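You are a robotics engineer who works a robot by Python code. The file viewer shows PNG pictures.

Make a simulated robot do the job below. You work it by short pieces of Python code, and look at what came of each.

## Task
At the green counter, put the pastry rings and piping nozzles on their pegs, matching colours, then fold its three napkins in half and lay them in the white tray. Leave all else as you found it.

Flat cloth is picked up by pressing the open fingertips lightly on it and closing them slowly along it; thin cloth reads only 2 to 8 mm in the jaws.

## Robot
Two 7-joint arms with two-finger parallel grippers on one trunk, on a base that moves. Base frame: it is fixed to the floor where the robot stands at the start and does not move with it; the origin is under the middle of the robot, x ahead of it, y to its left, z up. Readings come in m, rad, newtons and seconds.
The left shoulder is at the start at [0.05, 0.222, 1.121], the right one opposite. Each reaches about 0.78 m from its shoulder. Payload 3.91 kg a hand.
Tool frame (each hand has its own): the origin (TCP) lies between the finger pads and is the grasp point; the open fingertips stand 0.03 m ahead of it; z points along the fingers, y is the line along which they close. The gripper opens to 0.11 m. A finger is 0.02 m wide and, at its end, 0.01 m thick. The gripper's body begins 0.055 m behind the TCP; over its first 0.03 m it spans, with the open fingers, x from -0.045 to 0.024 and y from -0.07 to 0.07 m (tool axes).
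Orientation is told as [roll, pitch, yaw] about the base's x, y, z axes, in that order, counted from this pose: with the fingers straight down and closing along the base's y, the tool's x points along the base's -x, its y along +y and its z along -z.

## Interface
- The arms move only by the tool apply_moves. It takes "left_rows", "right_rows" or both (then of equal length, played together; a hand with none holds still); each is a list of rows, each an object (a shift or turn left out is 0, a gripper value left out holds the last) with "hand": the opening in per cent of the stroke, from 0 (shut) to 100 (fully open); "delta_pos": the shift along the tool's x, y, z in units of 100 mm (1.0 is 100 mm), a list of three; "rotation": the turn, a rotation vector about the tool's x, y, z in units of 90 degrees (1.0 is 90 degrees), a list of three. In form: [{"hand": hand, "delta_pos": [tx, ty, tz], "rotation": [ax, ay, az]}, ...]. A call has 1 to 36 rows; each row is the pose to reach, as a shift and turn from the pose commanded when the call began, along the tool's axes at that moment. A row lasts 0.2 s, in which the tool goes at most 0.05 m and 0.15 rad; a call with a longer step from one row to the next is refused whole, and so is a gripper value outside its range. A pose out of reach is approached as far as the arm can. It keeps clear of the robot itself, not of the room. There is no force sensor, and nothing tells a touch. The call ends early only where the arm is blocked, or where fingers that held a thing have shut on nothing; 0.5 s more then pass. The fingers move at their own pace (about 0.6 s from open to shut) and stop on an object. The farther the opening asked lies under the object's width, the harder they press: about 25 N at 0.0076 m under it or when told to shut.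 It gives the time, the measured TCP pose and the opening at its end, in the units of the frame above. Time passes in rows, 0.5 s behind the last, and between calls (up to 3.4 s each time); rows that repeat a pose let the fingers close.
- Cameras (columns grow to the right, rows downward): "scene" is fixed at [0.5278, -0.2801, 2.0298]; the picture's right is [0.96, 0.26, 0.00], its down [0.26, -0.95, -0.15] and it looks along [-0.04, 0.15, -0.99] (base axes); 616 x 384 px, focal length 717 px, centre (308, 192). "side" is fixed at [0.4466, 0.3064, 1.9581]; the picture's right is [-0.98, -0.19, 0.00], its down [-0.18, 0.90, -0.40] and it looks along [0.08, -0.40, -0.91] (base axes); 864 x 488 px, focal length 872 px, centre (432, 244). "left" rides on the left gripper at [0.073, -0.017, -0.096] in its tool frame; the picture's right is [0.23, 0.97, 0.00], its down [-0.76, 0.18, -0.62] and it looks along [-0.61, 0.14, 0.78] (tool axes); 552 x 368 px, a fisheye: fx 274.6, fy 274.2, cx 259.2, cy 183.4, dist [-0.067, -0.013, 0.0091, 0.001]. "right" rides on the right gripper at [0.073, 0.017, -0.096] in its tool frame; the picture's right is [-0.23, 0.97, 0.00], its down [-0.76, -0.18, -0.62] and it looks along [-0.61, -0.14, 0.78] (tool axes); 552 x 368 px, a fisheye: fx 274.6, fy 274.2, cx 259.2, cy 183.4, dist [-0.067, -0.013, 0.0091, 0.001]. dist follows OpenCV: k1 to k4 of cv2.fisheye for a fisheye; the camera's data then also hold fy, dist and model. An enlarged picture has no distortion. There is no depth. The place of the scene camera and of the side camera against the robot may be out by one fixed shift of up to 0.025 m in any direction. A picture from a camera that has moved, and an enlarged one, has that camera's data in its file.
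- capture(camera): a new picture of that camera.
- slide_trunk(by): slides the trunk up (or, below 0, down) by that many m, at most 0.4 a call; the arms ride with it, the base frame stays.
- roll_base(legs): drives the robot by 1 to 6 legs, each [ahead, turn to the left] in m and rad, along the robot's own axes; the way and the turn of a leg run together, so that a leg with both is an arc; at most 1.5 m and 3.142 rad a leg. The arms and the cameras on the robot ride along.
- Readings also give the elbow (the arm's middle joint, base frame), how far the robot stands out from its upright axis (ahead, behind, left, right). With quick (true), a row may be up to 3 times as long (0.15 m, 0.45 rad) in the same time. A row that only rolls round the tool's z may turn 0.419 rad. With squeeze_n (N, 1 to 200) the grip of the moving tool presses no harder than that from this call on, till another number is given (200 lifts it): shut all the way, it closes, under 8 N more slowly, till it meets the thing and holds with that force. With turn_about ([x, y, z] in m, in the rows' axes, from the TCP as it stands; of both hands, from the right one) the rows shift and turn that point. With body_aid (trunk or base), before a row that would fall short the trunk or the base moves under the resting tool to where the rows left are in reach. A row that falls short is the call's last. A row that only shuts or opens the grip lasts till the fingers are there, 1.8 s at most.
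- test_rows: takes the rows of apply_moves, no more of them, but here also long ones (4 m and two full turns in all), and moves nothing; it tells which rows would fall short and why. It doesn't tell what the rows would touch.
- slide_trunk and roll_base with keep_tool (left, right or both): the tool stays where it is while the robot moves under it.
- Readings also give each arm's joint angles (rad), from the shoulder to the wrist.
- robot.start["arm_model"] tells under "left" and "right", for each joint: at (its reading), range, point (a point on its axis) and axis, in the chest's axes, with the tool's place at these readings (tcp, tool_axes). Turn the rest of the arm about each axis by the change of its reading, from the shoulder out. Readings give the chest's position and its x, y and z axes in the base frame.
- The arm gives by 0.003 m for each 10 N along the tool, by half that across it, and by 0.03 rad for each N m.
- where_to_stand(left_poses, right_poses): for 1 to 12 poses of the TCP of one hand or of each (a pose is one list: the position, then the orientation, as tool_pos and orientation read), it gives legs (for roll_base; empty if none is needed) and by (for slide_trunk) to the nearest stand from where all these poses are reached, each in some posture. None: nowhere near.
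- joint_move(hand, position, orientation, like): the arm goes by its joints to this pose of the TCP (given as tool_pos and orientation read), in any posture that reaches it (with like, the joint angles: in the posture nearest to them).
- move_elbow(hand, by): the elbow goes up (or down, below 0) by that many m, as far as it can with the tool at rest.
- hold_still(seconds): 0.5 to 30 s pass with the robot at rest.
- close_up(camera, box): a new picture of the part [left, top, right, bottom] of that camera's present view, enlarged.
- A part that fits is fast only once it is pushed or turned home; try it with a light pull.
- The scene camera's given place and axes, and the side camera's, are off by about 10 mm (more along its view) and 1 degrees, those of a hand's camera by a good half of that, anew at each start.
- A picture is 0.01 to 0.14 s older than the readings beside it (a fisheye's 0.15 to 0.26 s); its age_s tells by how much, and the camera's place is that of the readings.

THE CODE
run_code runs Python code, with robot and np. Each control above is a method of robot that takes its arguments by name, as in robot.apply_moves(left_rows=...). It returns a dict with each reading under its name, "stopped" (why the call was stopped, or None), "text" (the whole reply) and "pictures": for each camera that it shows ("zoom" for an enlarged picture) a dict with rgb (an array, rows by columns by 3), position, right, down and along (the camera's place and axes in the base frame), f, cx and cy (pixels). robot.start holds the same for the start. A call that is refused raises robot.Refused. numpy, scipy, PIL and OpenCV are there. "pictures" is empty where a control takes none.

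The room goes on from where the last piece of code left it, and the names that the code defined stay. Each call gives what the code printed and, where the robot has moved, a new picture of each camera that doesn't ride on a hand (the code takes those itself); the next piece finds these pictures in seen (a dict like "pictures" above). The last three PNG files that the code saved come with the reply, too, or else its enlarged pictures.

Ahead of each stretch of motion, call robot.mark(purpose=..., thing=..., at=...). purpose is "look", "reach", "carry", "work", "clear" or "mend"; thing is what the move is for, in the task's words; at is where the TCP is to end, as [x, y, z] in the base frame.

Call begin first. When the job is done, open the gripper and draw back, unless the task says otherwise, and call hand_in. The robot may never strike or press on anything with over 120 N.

Request:
begin()

```text
The code runs in /workdir/runs/start0.
t: 0.0
left_tool_pos: [0.4577, 0.0863, 1.0511]
left_orientation: [-0.002, 0.0, 0.002]
left_width: 0.11
left_joint angles: [1.857, 0.452, -1.569, 1.552, 1.827, -1.7, 1.119]
left_elbow: [0.315, 0.334, 1.199]
right_tool_pos: [0.3481, -0.2039, 1.0787]
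right_orientation: [0.0, 0.0, 0.002]
right_width: 0.11
right_joint angles: [2.15, 0.951, -1.712, 2.072, -1.117, 1.702, -2.016]
right_elbow: [0.21, -0.453, 1.222]
trunk travel left (down, up): [-0.363, 0.119]
robot x, y, heading: [-0.0009, -0.0013, -0.004]
stands out: [0.5, 0.29, 0.39, 0.52]
chest position: [0.0, 0.0, 1.1211]
chest axes: [[1.0, 0.0, 0.0], [0.0, 1.0, 0.0], [0.0, 0.0, 1.0]]
at 0 s; pictures: scene, side
```

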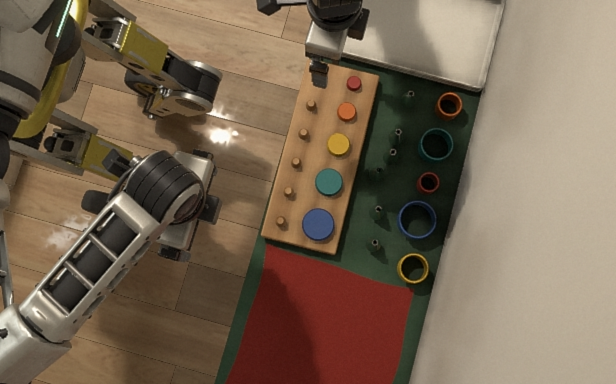

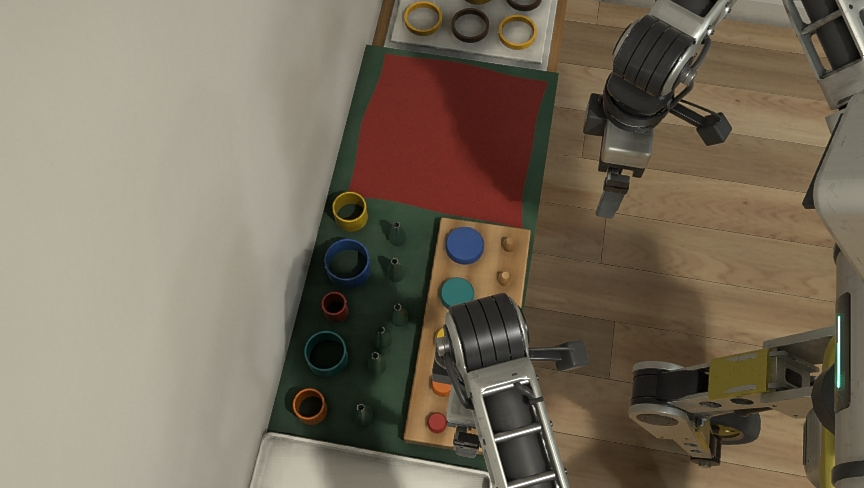

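```python
import json
print(robot.start.keys())
for k,v in robot.start.items():
    if k not in('pictures','text'): print(k, v)
for c,p in robot.start['pictures'].items():
    print(c,{k:(v if k!='rgb' else v.shape) for k,v in p.items()})
from PIL import Image
r=robot.close_up(camera='scene',box=[250,40,490,300]); z1=r['pictures']
print(r['text'])
for c,p in z1.items():
    print(c,{k:(v if k!='rgb' else v.shape) for k,v in p.items()})
r=robot.close_up(camera='side',box=[270,180,550,460]); z2=r['pictures']
```

```text
dict_keys(['stopped', 'text', 't', 'left_tool_pos', 'left_orientation', 'left_width', 'left_joint angles', 'left_elbow', 'right_tool_pos', 'right_orientation', 'right_width', 'right_joint angles', 'right_elbow', 'trunk travel left (down, up)', 'robot x, y, heading', 'stands out', 'chest position', 'chest axes', 'pictures', 'arm_model'])
stopped None
t 0.0
left_tool_pos [0.4577, 0.0863, 1.0511]
left_orientation [-0.002, 0.0, 0.002]
left_width 0.11
left_joint angles [1.857, 0.452, -1.569, 1.552, 1.827, -1.7, 1.119]
left_elbow [0.315, 0.334, 1.199]
right_tool_pos [0.3481, -0.2039, 1.0787]
right_orientation [0.0, 0.0, 0.002]
right_width 0.11
right_joint angles [2.15, 0.951, -1.712, 2.072, -1.117, 1.702, -2.016]
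right_elbow [0.21, -0.453, 1.222]
trunk travel left (down, up) [-0.363, 0.119]
robot x, y, heading [-0.0009, -0.0013, -0.004]
stands out [0.5, 0.29, 0.39, 0.52]
chest position [0.0, 0.0, 1.1211]
chest axes [[1.0, 0.0, 0.0], [0.0, 1.0, 0.0], [0.0, 0.0, 1.0]]
arm_model {'left': {'at': [1.85616, 0.45152, -1.5694, 1.5509, 1.82771, -1.69943, 1.11823], 'range': [[-1.15192, 2.96706], [-0.40143, 2.56563], [-2.56563, 2.56563], [0.03491, 2.51327], [-2.86234, 2.86234], [-2.00713, 2.00713], [-3.00197, 3.00197]], 'point': [[0.05, 0.1578, 0.0], [0.05, 0.2222, 0.0], [0.1271, 0.2612, 0.0226], [0.3153, 0.3341, 0.0779], [0.3725, 0.261, 0.0948], [0.4578, 0.0865, 0.1201], [0.4577, 0.0865, 0.0651]], 'axis': [[0.0, -1.0, 0.0], [-0.2815, 0.0, 0.9596], [-0.8634, -0.4363, -0.2533], [0.2821, -0.0012, -0.9594], [-0.4353, 0.891, -0.1291], [-0.8986, -0.4388, 0.0011], [0.0006, 0.0013, 1.0]], 'slides': [False, False, False, False, False, False, False], 'tcp': [0.4577, 0.0863, -0.0699], 'tool_axes': [[-1.0, -0.0017, 0.0006], [-0.0017, 1.0, -0.0013], [-0.0006, -0.0013, -1.0]]}, 'right': {'at': [2.1499, 0.95138, -1.7113, 2.07188, -1.11788, 1.70205, -2.01586], 'range': [[-1.15192, 2.96706], [-0.40143, 2.56563], [-2.56563, 2.56563], [0.03491, 2.51327], [-2.86234, 2.86234], [-2.00713, 2.00713], [-3.00197, 3.00197]], 'point': [[0.05, -0.1578, 0.0], [0.05, -0.2222, 0.0], [0.0934, -0.2949, 0.0284], [0.2096, -0.4531, 0.101], [0.2646, -0.3793, 0.1219], [0.3479, -0.204, 0.1476], [0.348, -0.2039, 0.0926]], 'axis': [[0.0, -1.0, 0.0], [0.5473, 0.0, -0.8369], [0.4859, -0.8142, 0.3178], [-0.4465, 0.0813, 0.8911], [0.4256, 0.8953, 0.1316], [-0.9031, 0.4294, -0.0005], [0.0008, 0.0004, -1.0]], 'slides': [False, False, False, False, False, False, False], 'tcp': [0.3481, -0.2039, -0.0424], 'tool_axes': [[-1.0, -0.0011, -0.0008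], [-0.0011, 1.0, 0.0004], [0.0008, 0.0004, -1.0]]}}
scene {'position': array([ 0.5278, -0.2801,  2.0298]), 'right': array([0.9643, 0.2649, 0.    ]), 'down': array([ 0.2618, -0.9533, -0.1507]), 'along': array([-0.0399,  0.1453, -0.9886]), 'f': 716.6, 'cx': 308.0, 'cy': 192.0, 'age_s': 0.034, 'rgb': (384, 616, 3)}
right {'position': array([ 0.2764, -0.1867,  1.174 ]), 'right': array([2.256e-01, 9.742e-01, 2.000e-04]), 'down': array([ 0.7619, -0.1766,  0.6231]), 'along': array([ 0.6071, -0.1405, -0.7821]), 'f': 274.6, 'cx': 259.2, 'cy': 183.4, 'fy': 274.2, 'dist': array([-0.067 , -0.013 ,  0.0091,  0.001 ]), 'model': 'fisheye', 'age_s': 0.174, 'rgb': (368, 552, 3)}
left {'position': array([0.385 , 0.0685, 1.1458]), 'right': array([-2.296e-01,  9.733e-01, -9.000e-04]), 'down': array([0.762 , 0.1804, 0.6219]), 'along': array([ 0.6055,  0.1421, -0.783 ]), 'f': 274.6, 'cx': 259.2, 'cy': 183.4, 'fy': 274.2, 'dist': array([-0.067 , -0.013 ,  0.0091,  0.001 ]), 'model': 'fisheye', 'age_s': 0.249, 'rgb': (368, 552, 3)}
side {'position': array([0.4466, 0.3064, 1.9581]), 'right': array([-0.9812, -0.1931,  0.    ]), 'down': array([-0.1767,  0.8977, -0.4036]), 'along': array([ 0.0779, -0.396 , -0.9149]), 'f': 872.2, 'cx': 432.0, 'cy': 244.0, 'age_s': 0.051, 'rgb': (488, 864, 3)}
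1.48 times; it has an f, cx and cy of its own
zoom {'position': array([ 0.5278, -0.2801,  2.0298]), 'right': array([0.9643, 0.2649, 0.    ]), 'down': array([ 0.2618, -0.9533, -0.1507]), 'along': array([-0.0399,  0.1453, -0.9886]), 'f': 1058.3, 'cx': 216.4, 'cy': 224.5, 'age_s': 0.034, 'rgb': (384, 616, 3)}
at 0 s; pictures: 002_zoom.png, 003_zoom.png
```

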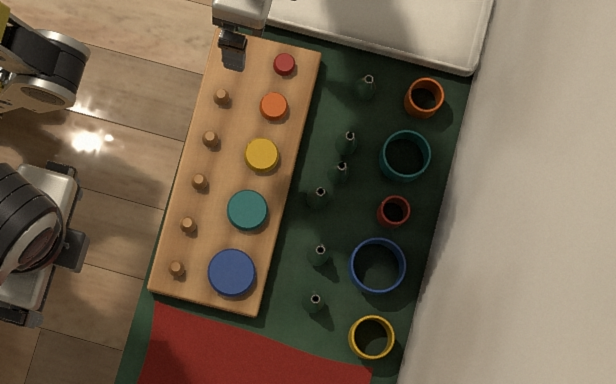

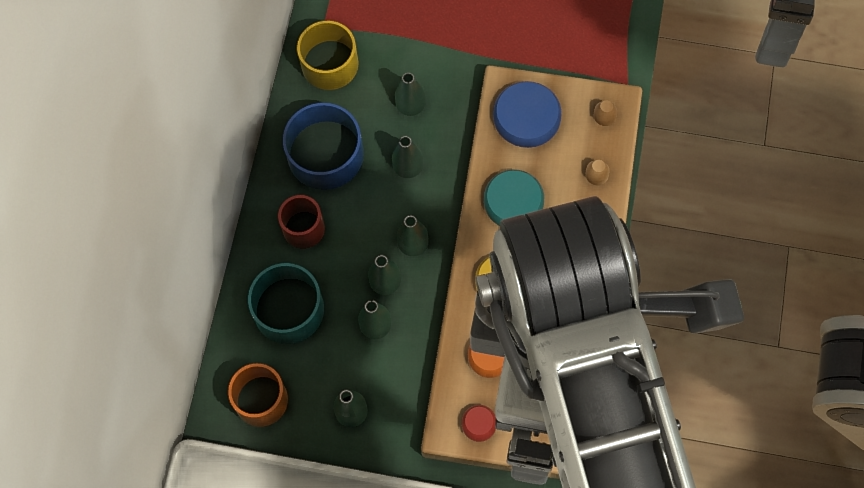

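```python
import cv2, os
def save(p,name,s=1):
    im=Image.fromarray(p['rgb'])
    if s!=1: im=im.resize((int(im.width*s),int(im.height*s)),Image.LANCZOS)
    im.save(name)
L0=robot.capture(camera='left')['pictures']['left']
R0=robot.capture(camera='right')['pictures']['right']
save(L0,'L0.png',2); save(R0,'R0.png',2)
S0=robot.start['pictures']['scene']; D0=robot.start['pictures']['side']
print(os.getcwd(), os.listdir('.'))
```

```text
/workdir/runs/start0 ['now.json', '.link', '.new', 'R0.png', '.mark', '.shown', 'printed.txt', 'pics', 'L0.png']
at 0 s; pictures: L0.png, R0.png
```

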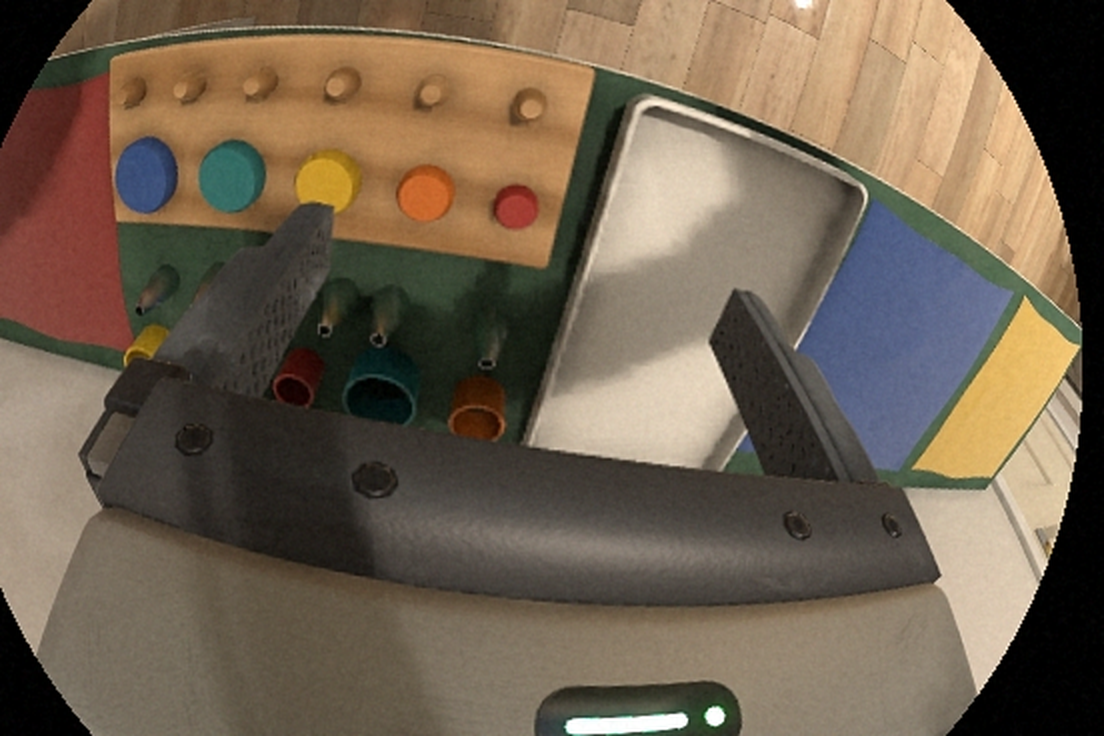

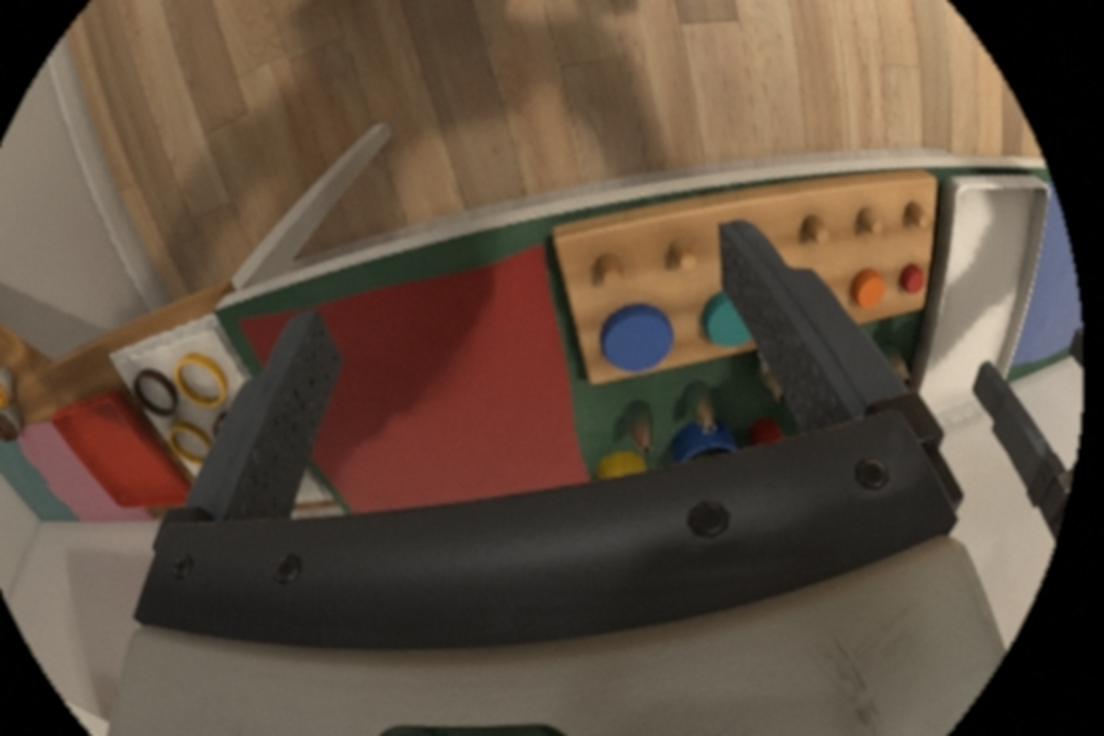

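```python
lib='''
import numpy as np, cv2
from PIL import Image, ImageDraw
from scipy.spatial.transform import Rotation as Rot
from scipy.optimize import least_squares
def camR(p):
    M=np.stack([p['right'],p['down'],p['along']],1).astype(float)
    U,_,Vt=np.linalg.svd(M); return U@Vt
def proj(p,X):
    X=np.asarray(X,float); one=X.ndim==1; X=np.atleast_2d(X)
    c=(X-p['position'])@camR(p)
    if p.get('model')=='fisheye':
        r=np.hypot(c[:,0],c[:,1]); th=np.arctan2(r,c[:,2]); k=p['dist']
        td=th*(1+k[0]*th**2+k[1]*th**4+k[2]*th**6+k[3]*th**8)
        s=td/np.maximum(r,1e-12)
        uv=np.stack([p['f']*c[:,0]*s+p['cx'],p['fy']*c[:,1]*s+p['cy']],1)
    else:
        uv=np.stack([p['f']*c[:,0]/c[:,2]+p['cx'],p['f']*c[:,1]/c[:,2]+p['cy']],1)
    return uv[0] if one else uv
def ray(p,uv):
    uv=np.asarray(uv,float); one=uv.ndim==1; uv=np.atleast_2d(uv)
    if p.get('model')=='fisheye':
        x=(uv[:,0]-p['cx'])/p['f']; y=(uv[:,1]-p['cy'])/p['fy']; td=np.hypot(x,y); th=td.copy(); k=p['dist']
        for _ in range(20):
            f=th*(1+k[0]*th**2+k[1]*th**4+k[2]*th**6+k[3]*th**8)-td
            df=1+3*k[0]*th**2+5*k[1]*th**4+7*k[2]*th**6+9*k[3]*th**8
            th=th-f/df
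        s=np.sin(th)/np.maximum(td,1e-12)
        c=np.stack([x*s,y*s,np.cos(th)],1)
    else:
        c=np.stack([(uv[:,0]-p['cx'])/p['f'],(uv[:,1]-p['cy'])/p['f'],np.ones(len(uv))],1)
        c/=np.linalg.norm(c,axis=1)[:,None]
    d=c@camR(p).T
    return d[0] if one else d
def onz(p,uv,z):
    d=ray(p,uv); o=p['position']
    if d.ndim==1: return o+d*(z-o[2])/d[2]
    return o+d*((z-o[2])/d[:,2])[:,None]
def tri(obs):
    A=np.zeros((3,3)); b=np.zeros(3)
    for p,uv in obs:
        d=ray(p,uv); M=np.eye(3)-np.outer(d,d); A+=M; b+=M@p['position']
    X=np.linalg.solve(A,b)
    res=[np.linalg.norm(np.cross(X-p['position'],ray(p,uv))) for p,uv in obs]
    return X,res
def save(p,name,s=1):
    im=Image.fromarray(p['rgb'] if isinstance(p,dict) else p)
    if s!=1: im=im.resize((int(im.width*s),int(im.height*s)),Image.LANCZOS)
    im.save(name)
def ortho(p,z,x0,x1,y0,y1,res=0.0005):
    # picture: up = +x, left = +y
    xs=np.arange(x1,x0,-res); ys=np.arange(y1,y0,-res)
    XX,YY=np.meshgrid(xs,ys,indexing='ij')
    P=np.stack([XX.ravel(),YY.ravel(),np.full(XX.size,z)],1)
    uv=proj(p,P).reshape(XX.shape+(2,)).astype(np.float32)
    return cv2.remap(p['rgb'],uv[...,0]-PIXOFF,uv[...,1]-PIXOFF,cv2.INTER_CUBIC)
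PIXOFF=0.5
'''
open('lib.py','w').write(lib); exec(lib)
Za=robot.close_up(camera='scene',box=[260,150,400,260])['pictures']['zoom']
Zb=robot.close_up(camera='scene',box=[280,50,420,160])['pictures']['zoom']
Zc=robot.close_up(camera='side',box=[400,205,560,320])['pictures']['zoom']
save(Za,'Za.png',2);save(Zb,'Zb.png',2);save(Zc,'Zc.png',1.5)
```

```text
at 0 s; pictures: Za.png, Zb.png, Zc.png
```

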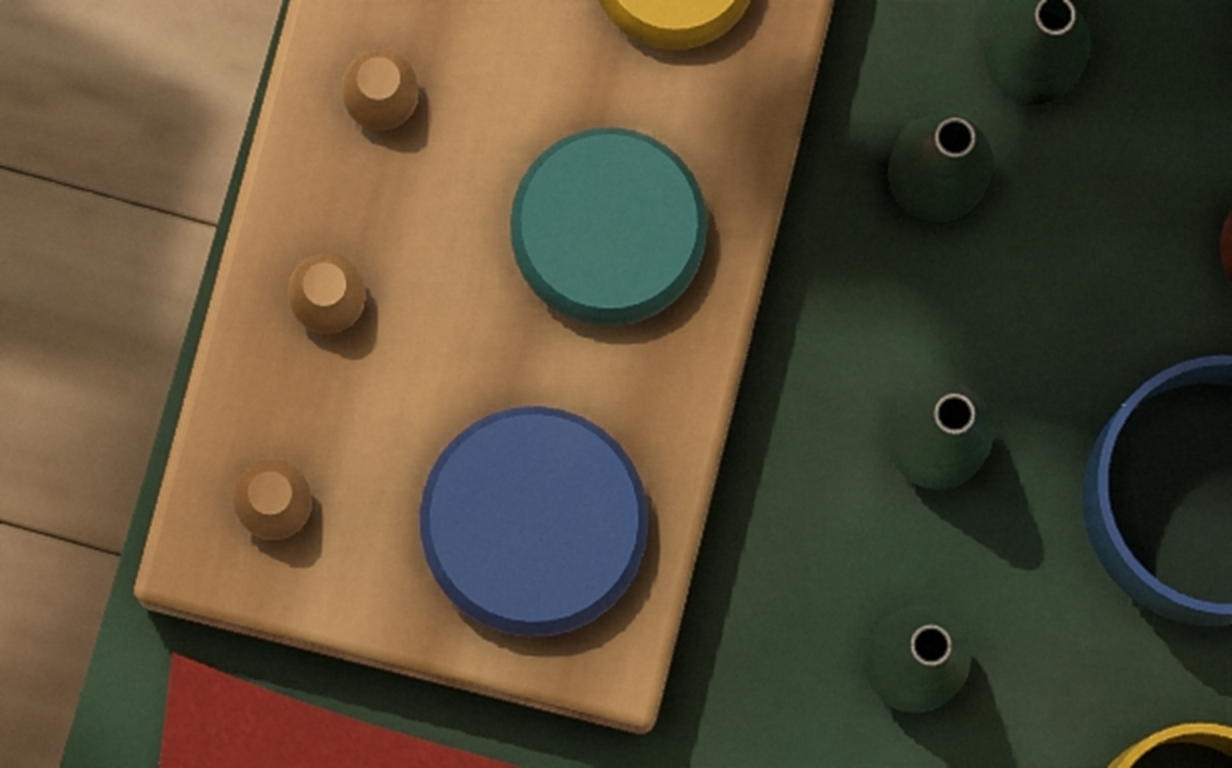

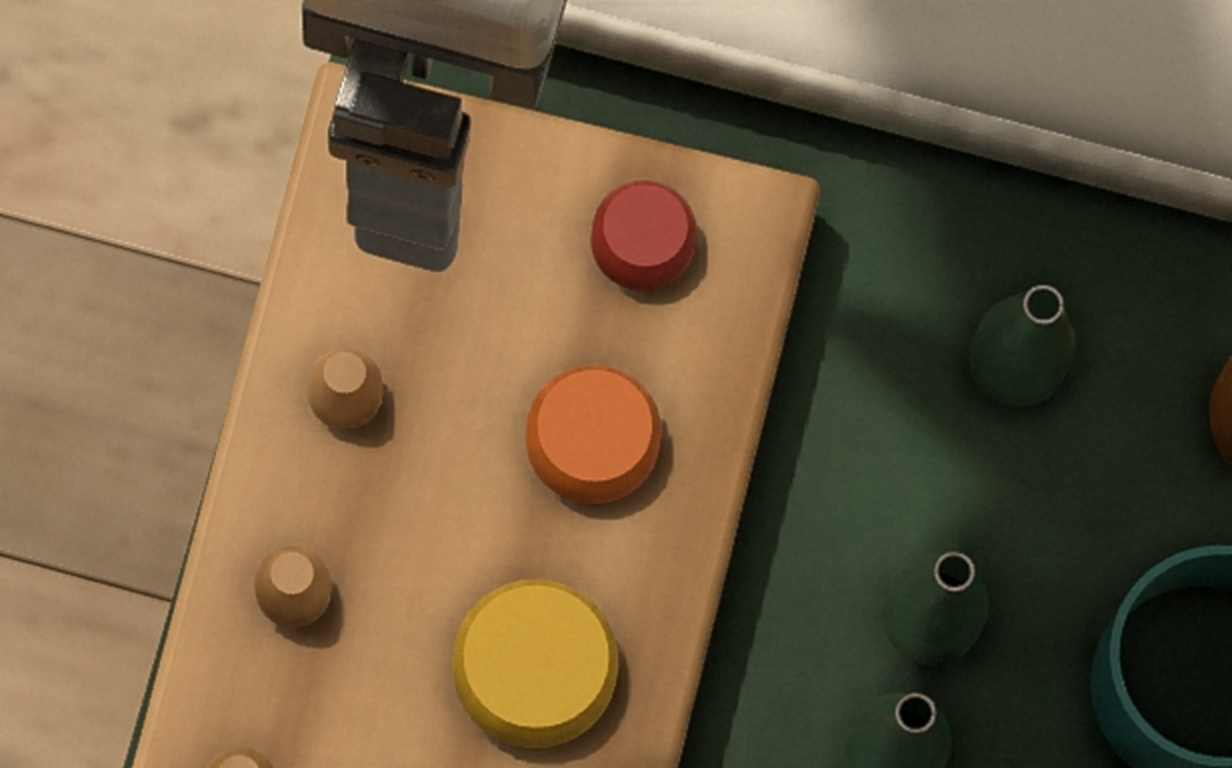

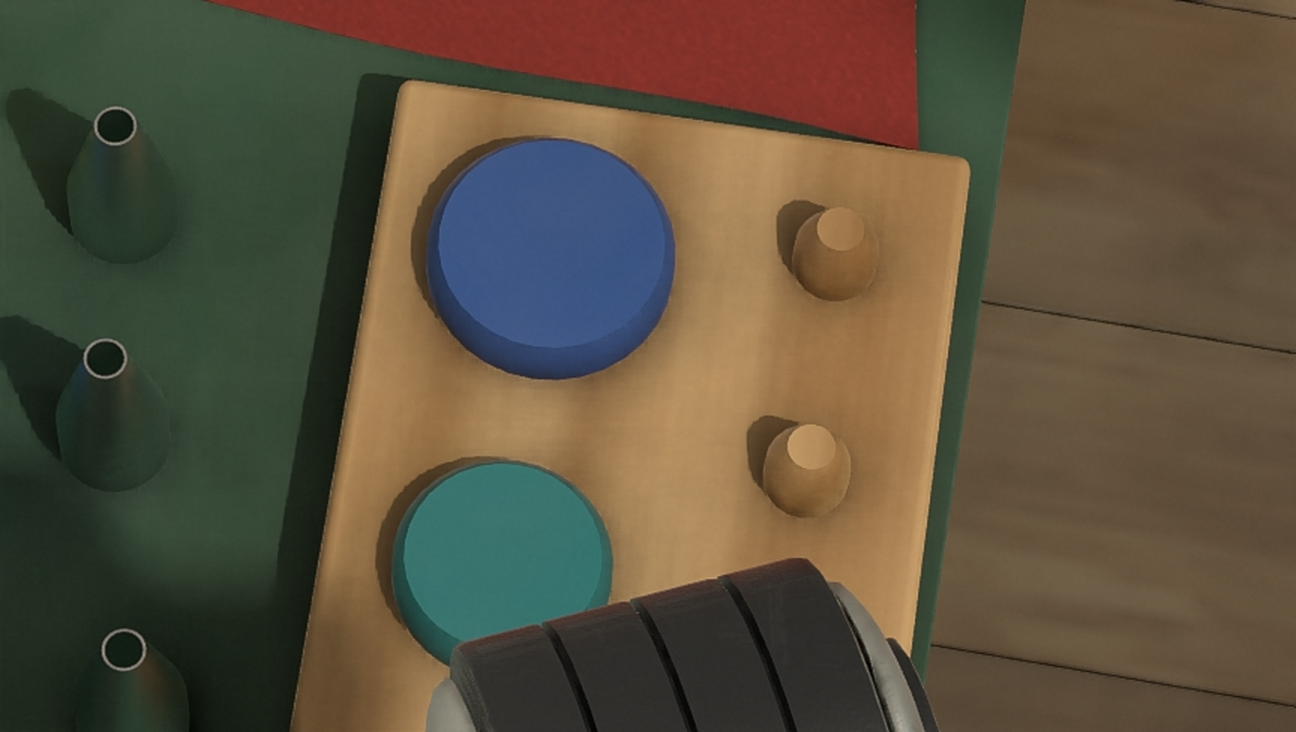

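```python
Zd=robot.close_up(camera='scene',box=[355,180,495,290])['pictures']['zoom']
Ze=robot.close_up(camera='scene',box=[360,80,500,190])['pictures']['zoom']
Zf=robot.close_up(camera='side',box=[290,185,450,325])['pictures']['zoom']
Zg=robot.close_up(camera='side',box=[270,310,490,455])['pictures']['zoom']
save(Zd,'Zd.png',2);save(Ze,'Ze.png',2);save(Zf,'Zf.png',1.5)
```

```text
at 0 s; pictures: Zd.png, Ze.png, Zf.png
```

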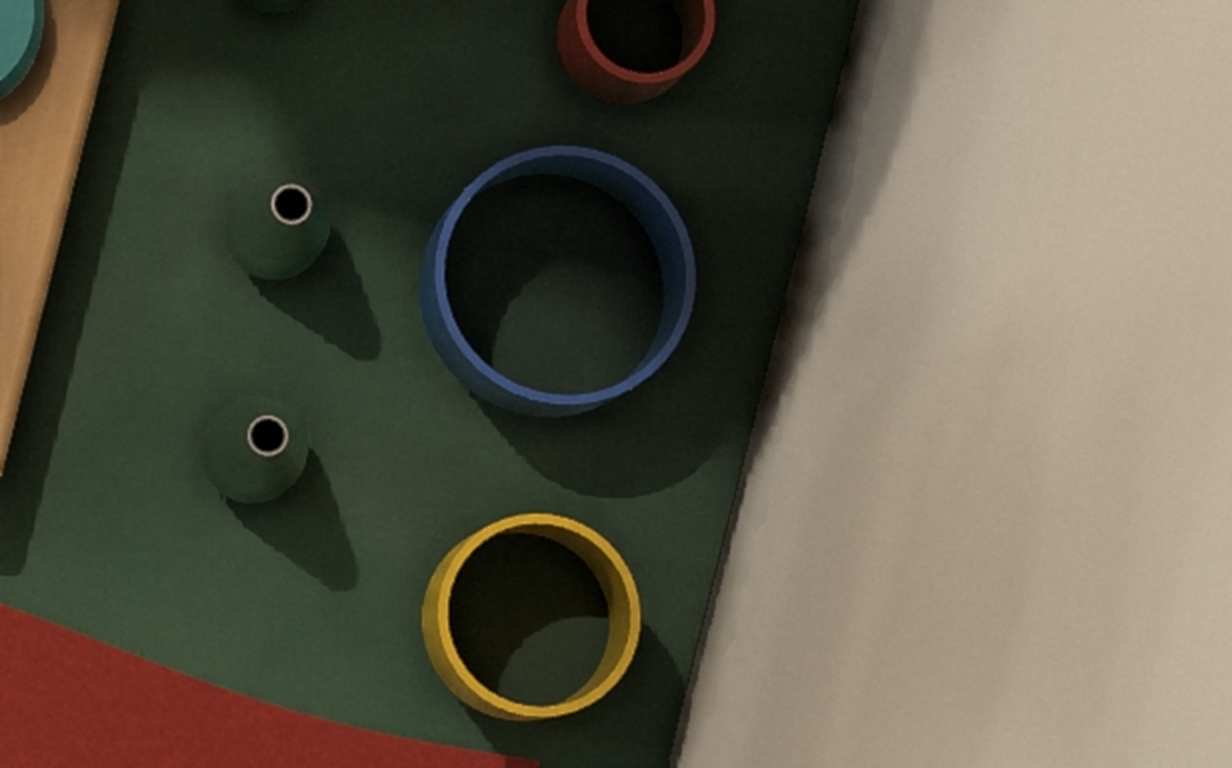

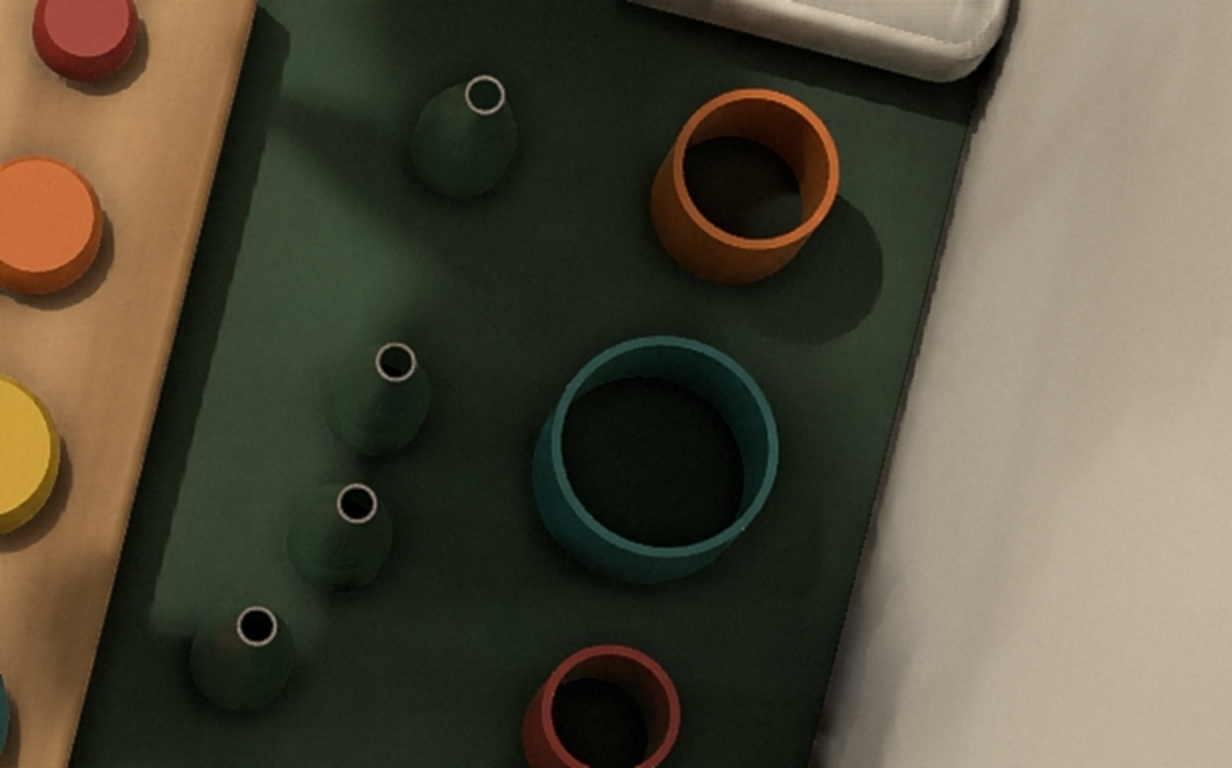

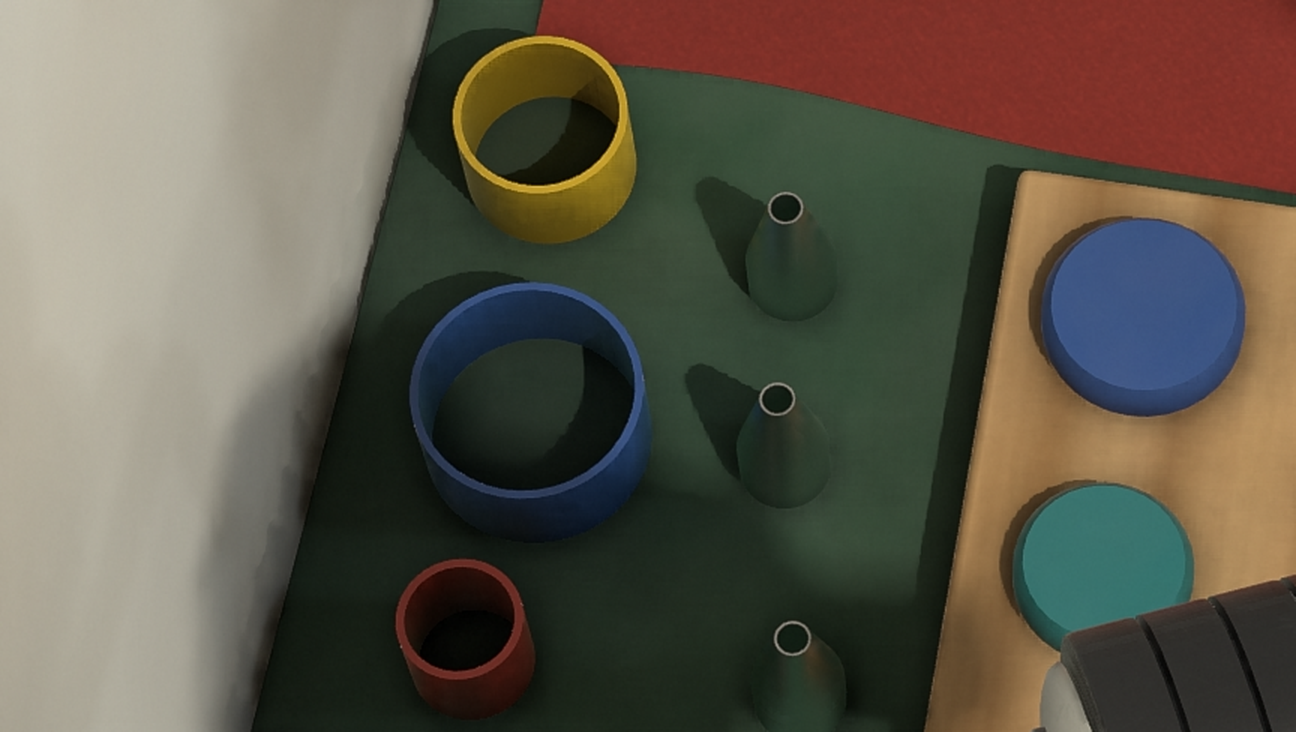

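```python
La=robot.close_up(camera='left',box=[160,10,320,140])['pictures']['zoom']
Lb=robot.close_up(camera='left',box=[130,110,290,225])['pictures']['zoom']
Lc=robot.close_up(camera='left',box=[40,15,190,125])['pictures']['zoom']
Ra=robot.close_up(camera='right',box=[260,100,400,245])['pictures']['zoom']
Rb=robot.close_up(camera='right',box=[385,75,490,175])['pictures']['zoom']
print({k:(v if k!='rgb' else v.shape) for k,v in La.items()})
save(Zg,'Zg.png',1.5);save(La,'La.png',2);save(Lb,'Lb.png',2)
```

```text
{'position': array([0.385 , 0.0685, 1.1458]), 'right': array([-2.296e-01,  9.733e-01, -9.000e-04]), 'down': array([0.762 , 0.1804, 0.6219]), 'along': array([ 0.6055,  0.1421, -0.783 ]), 'f': 740.0, 'cx': 348.5, 'cy': 640.3, 'age_s': 0.249, 'rgb': (552, 552, 3)}
at 0 s; pictures: Zg.png, La.png, Lb.png
```

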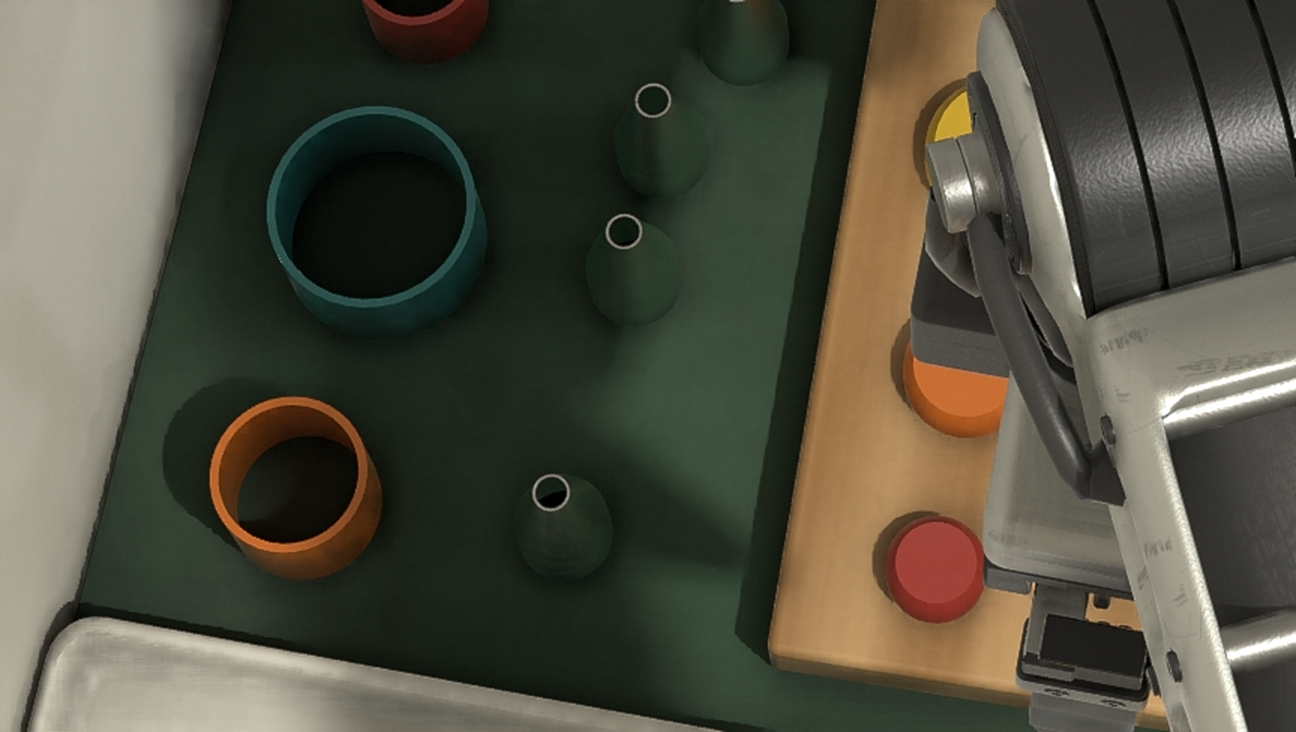

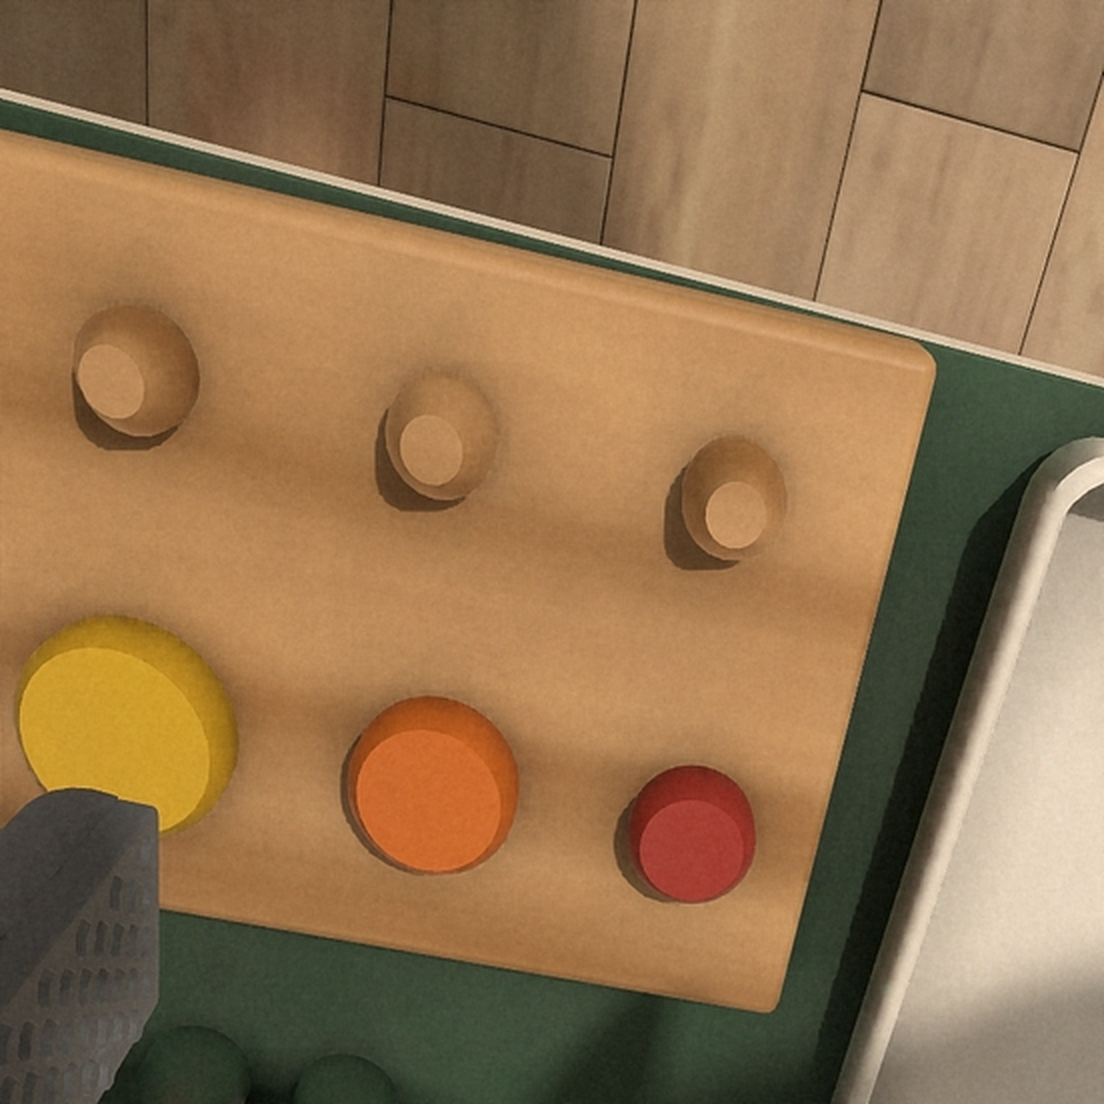

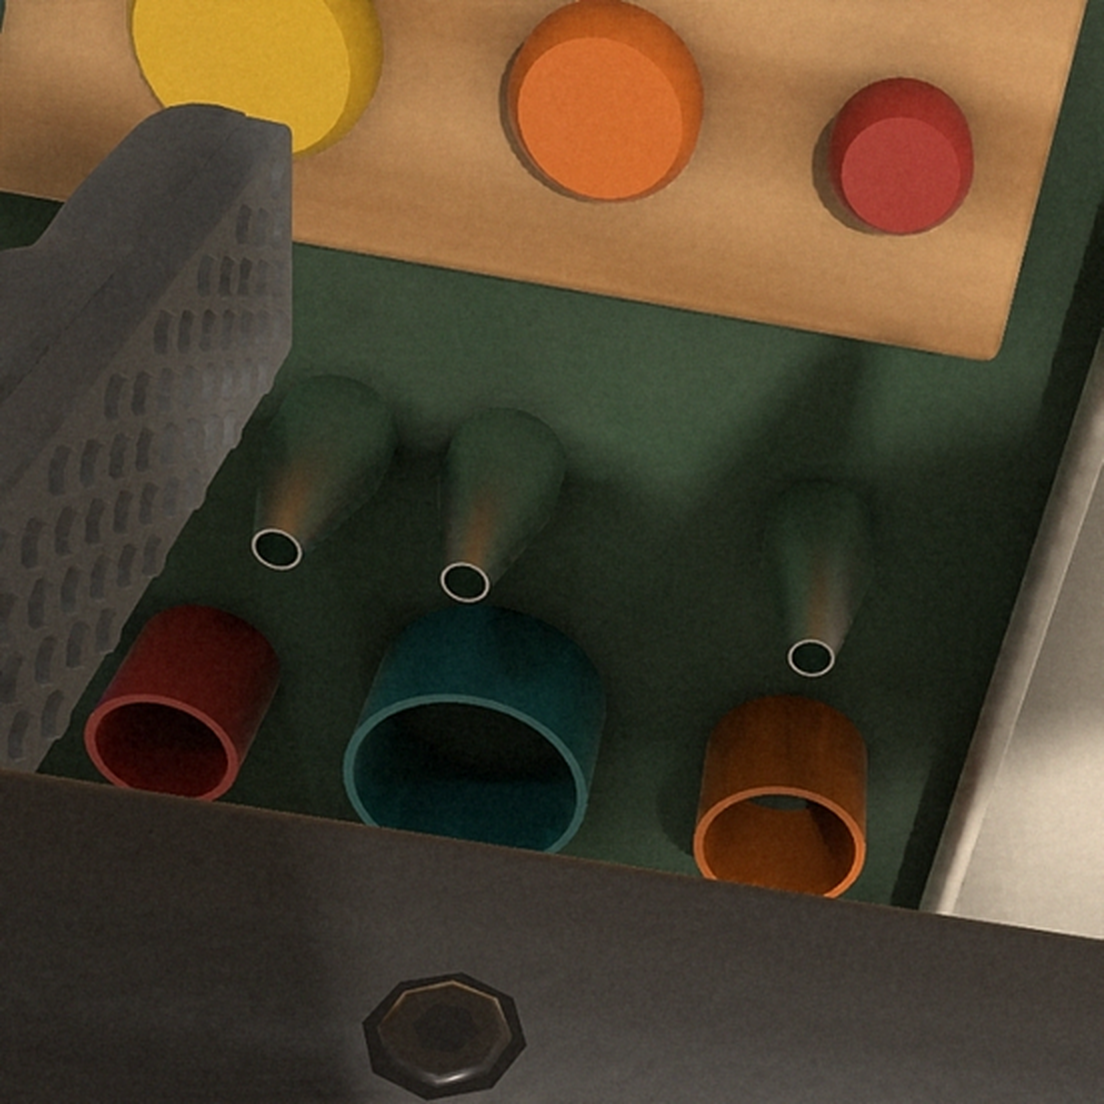

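```python
save(Lc,'Lc.png',2);save(Ra,'Ra.png',2);save(Rb,'Rb.png',2)
```

```text
at 0 s; pictures: Lc.png, Ra.png, Rb.png
```

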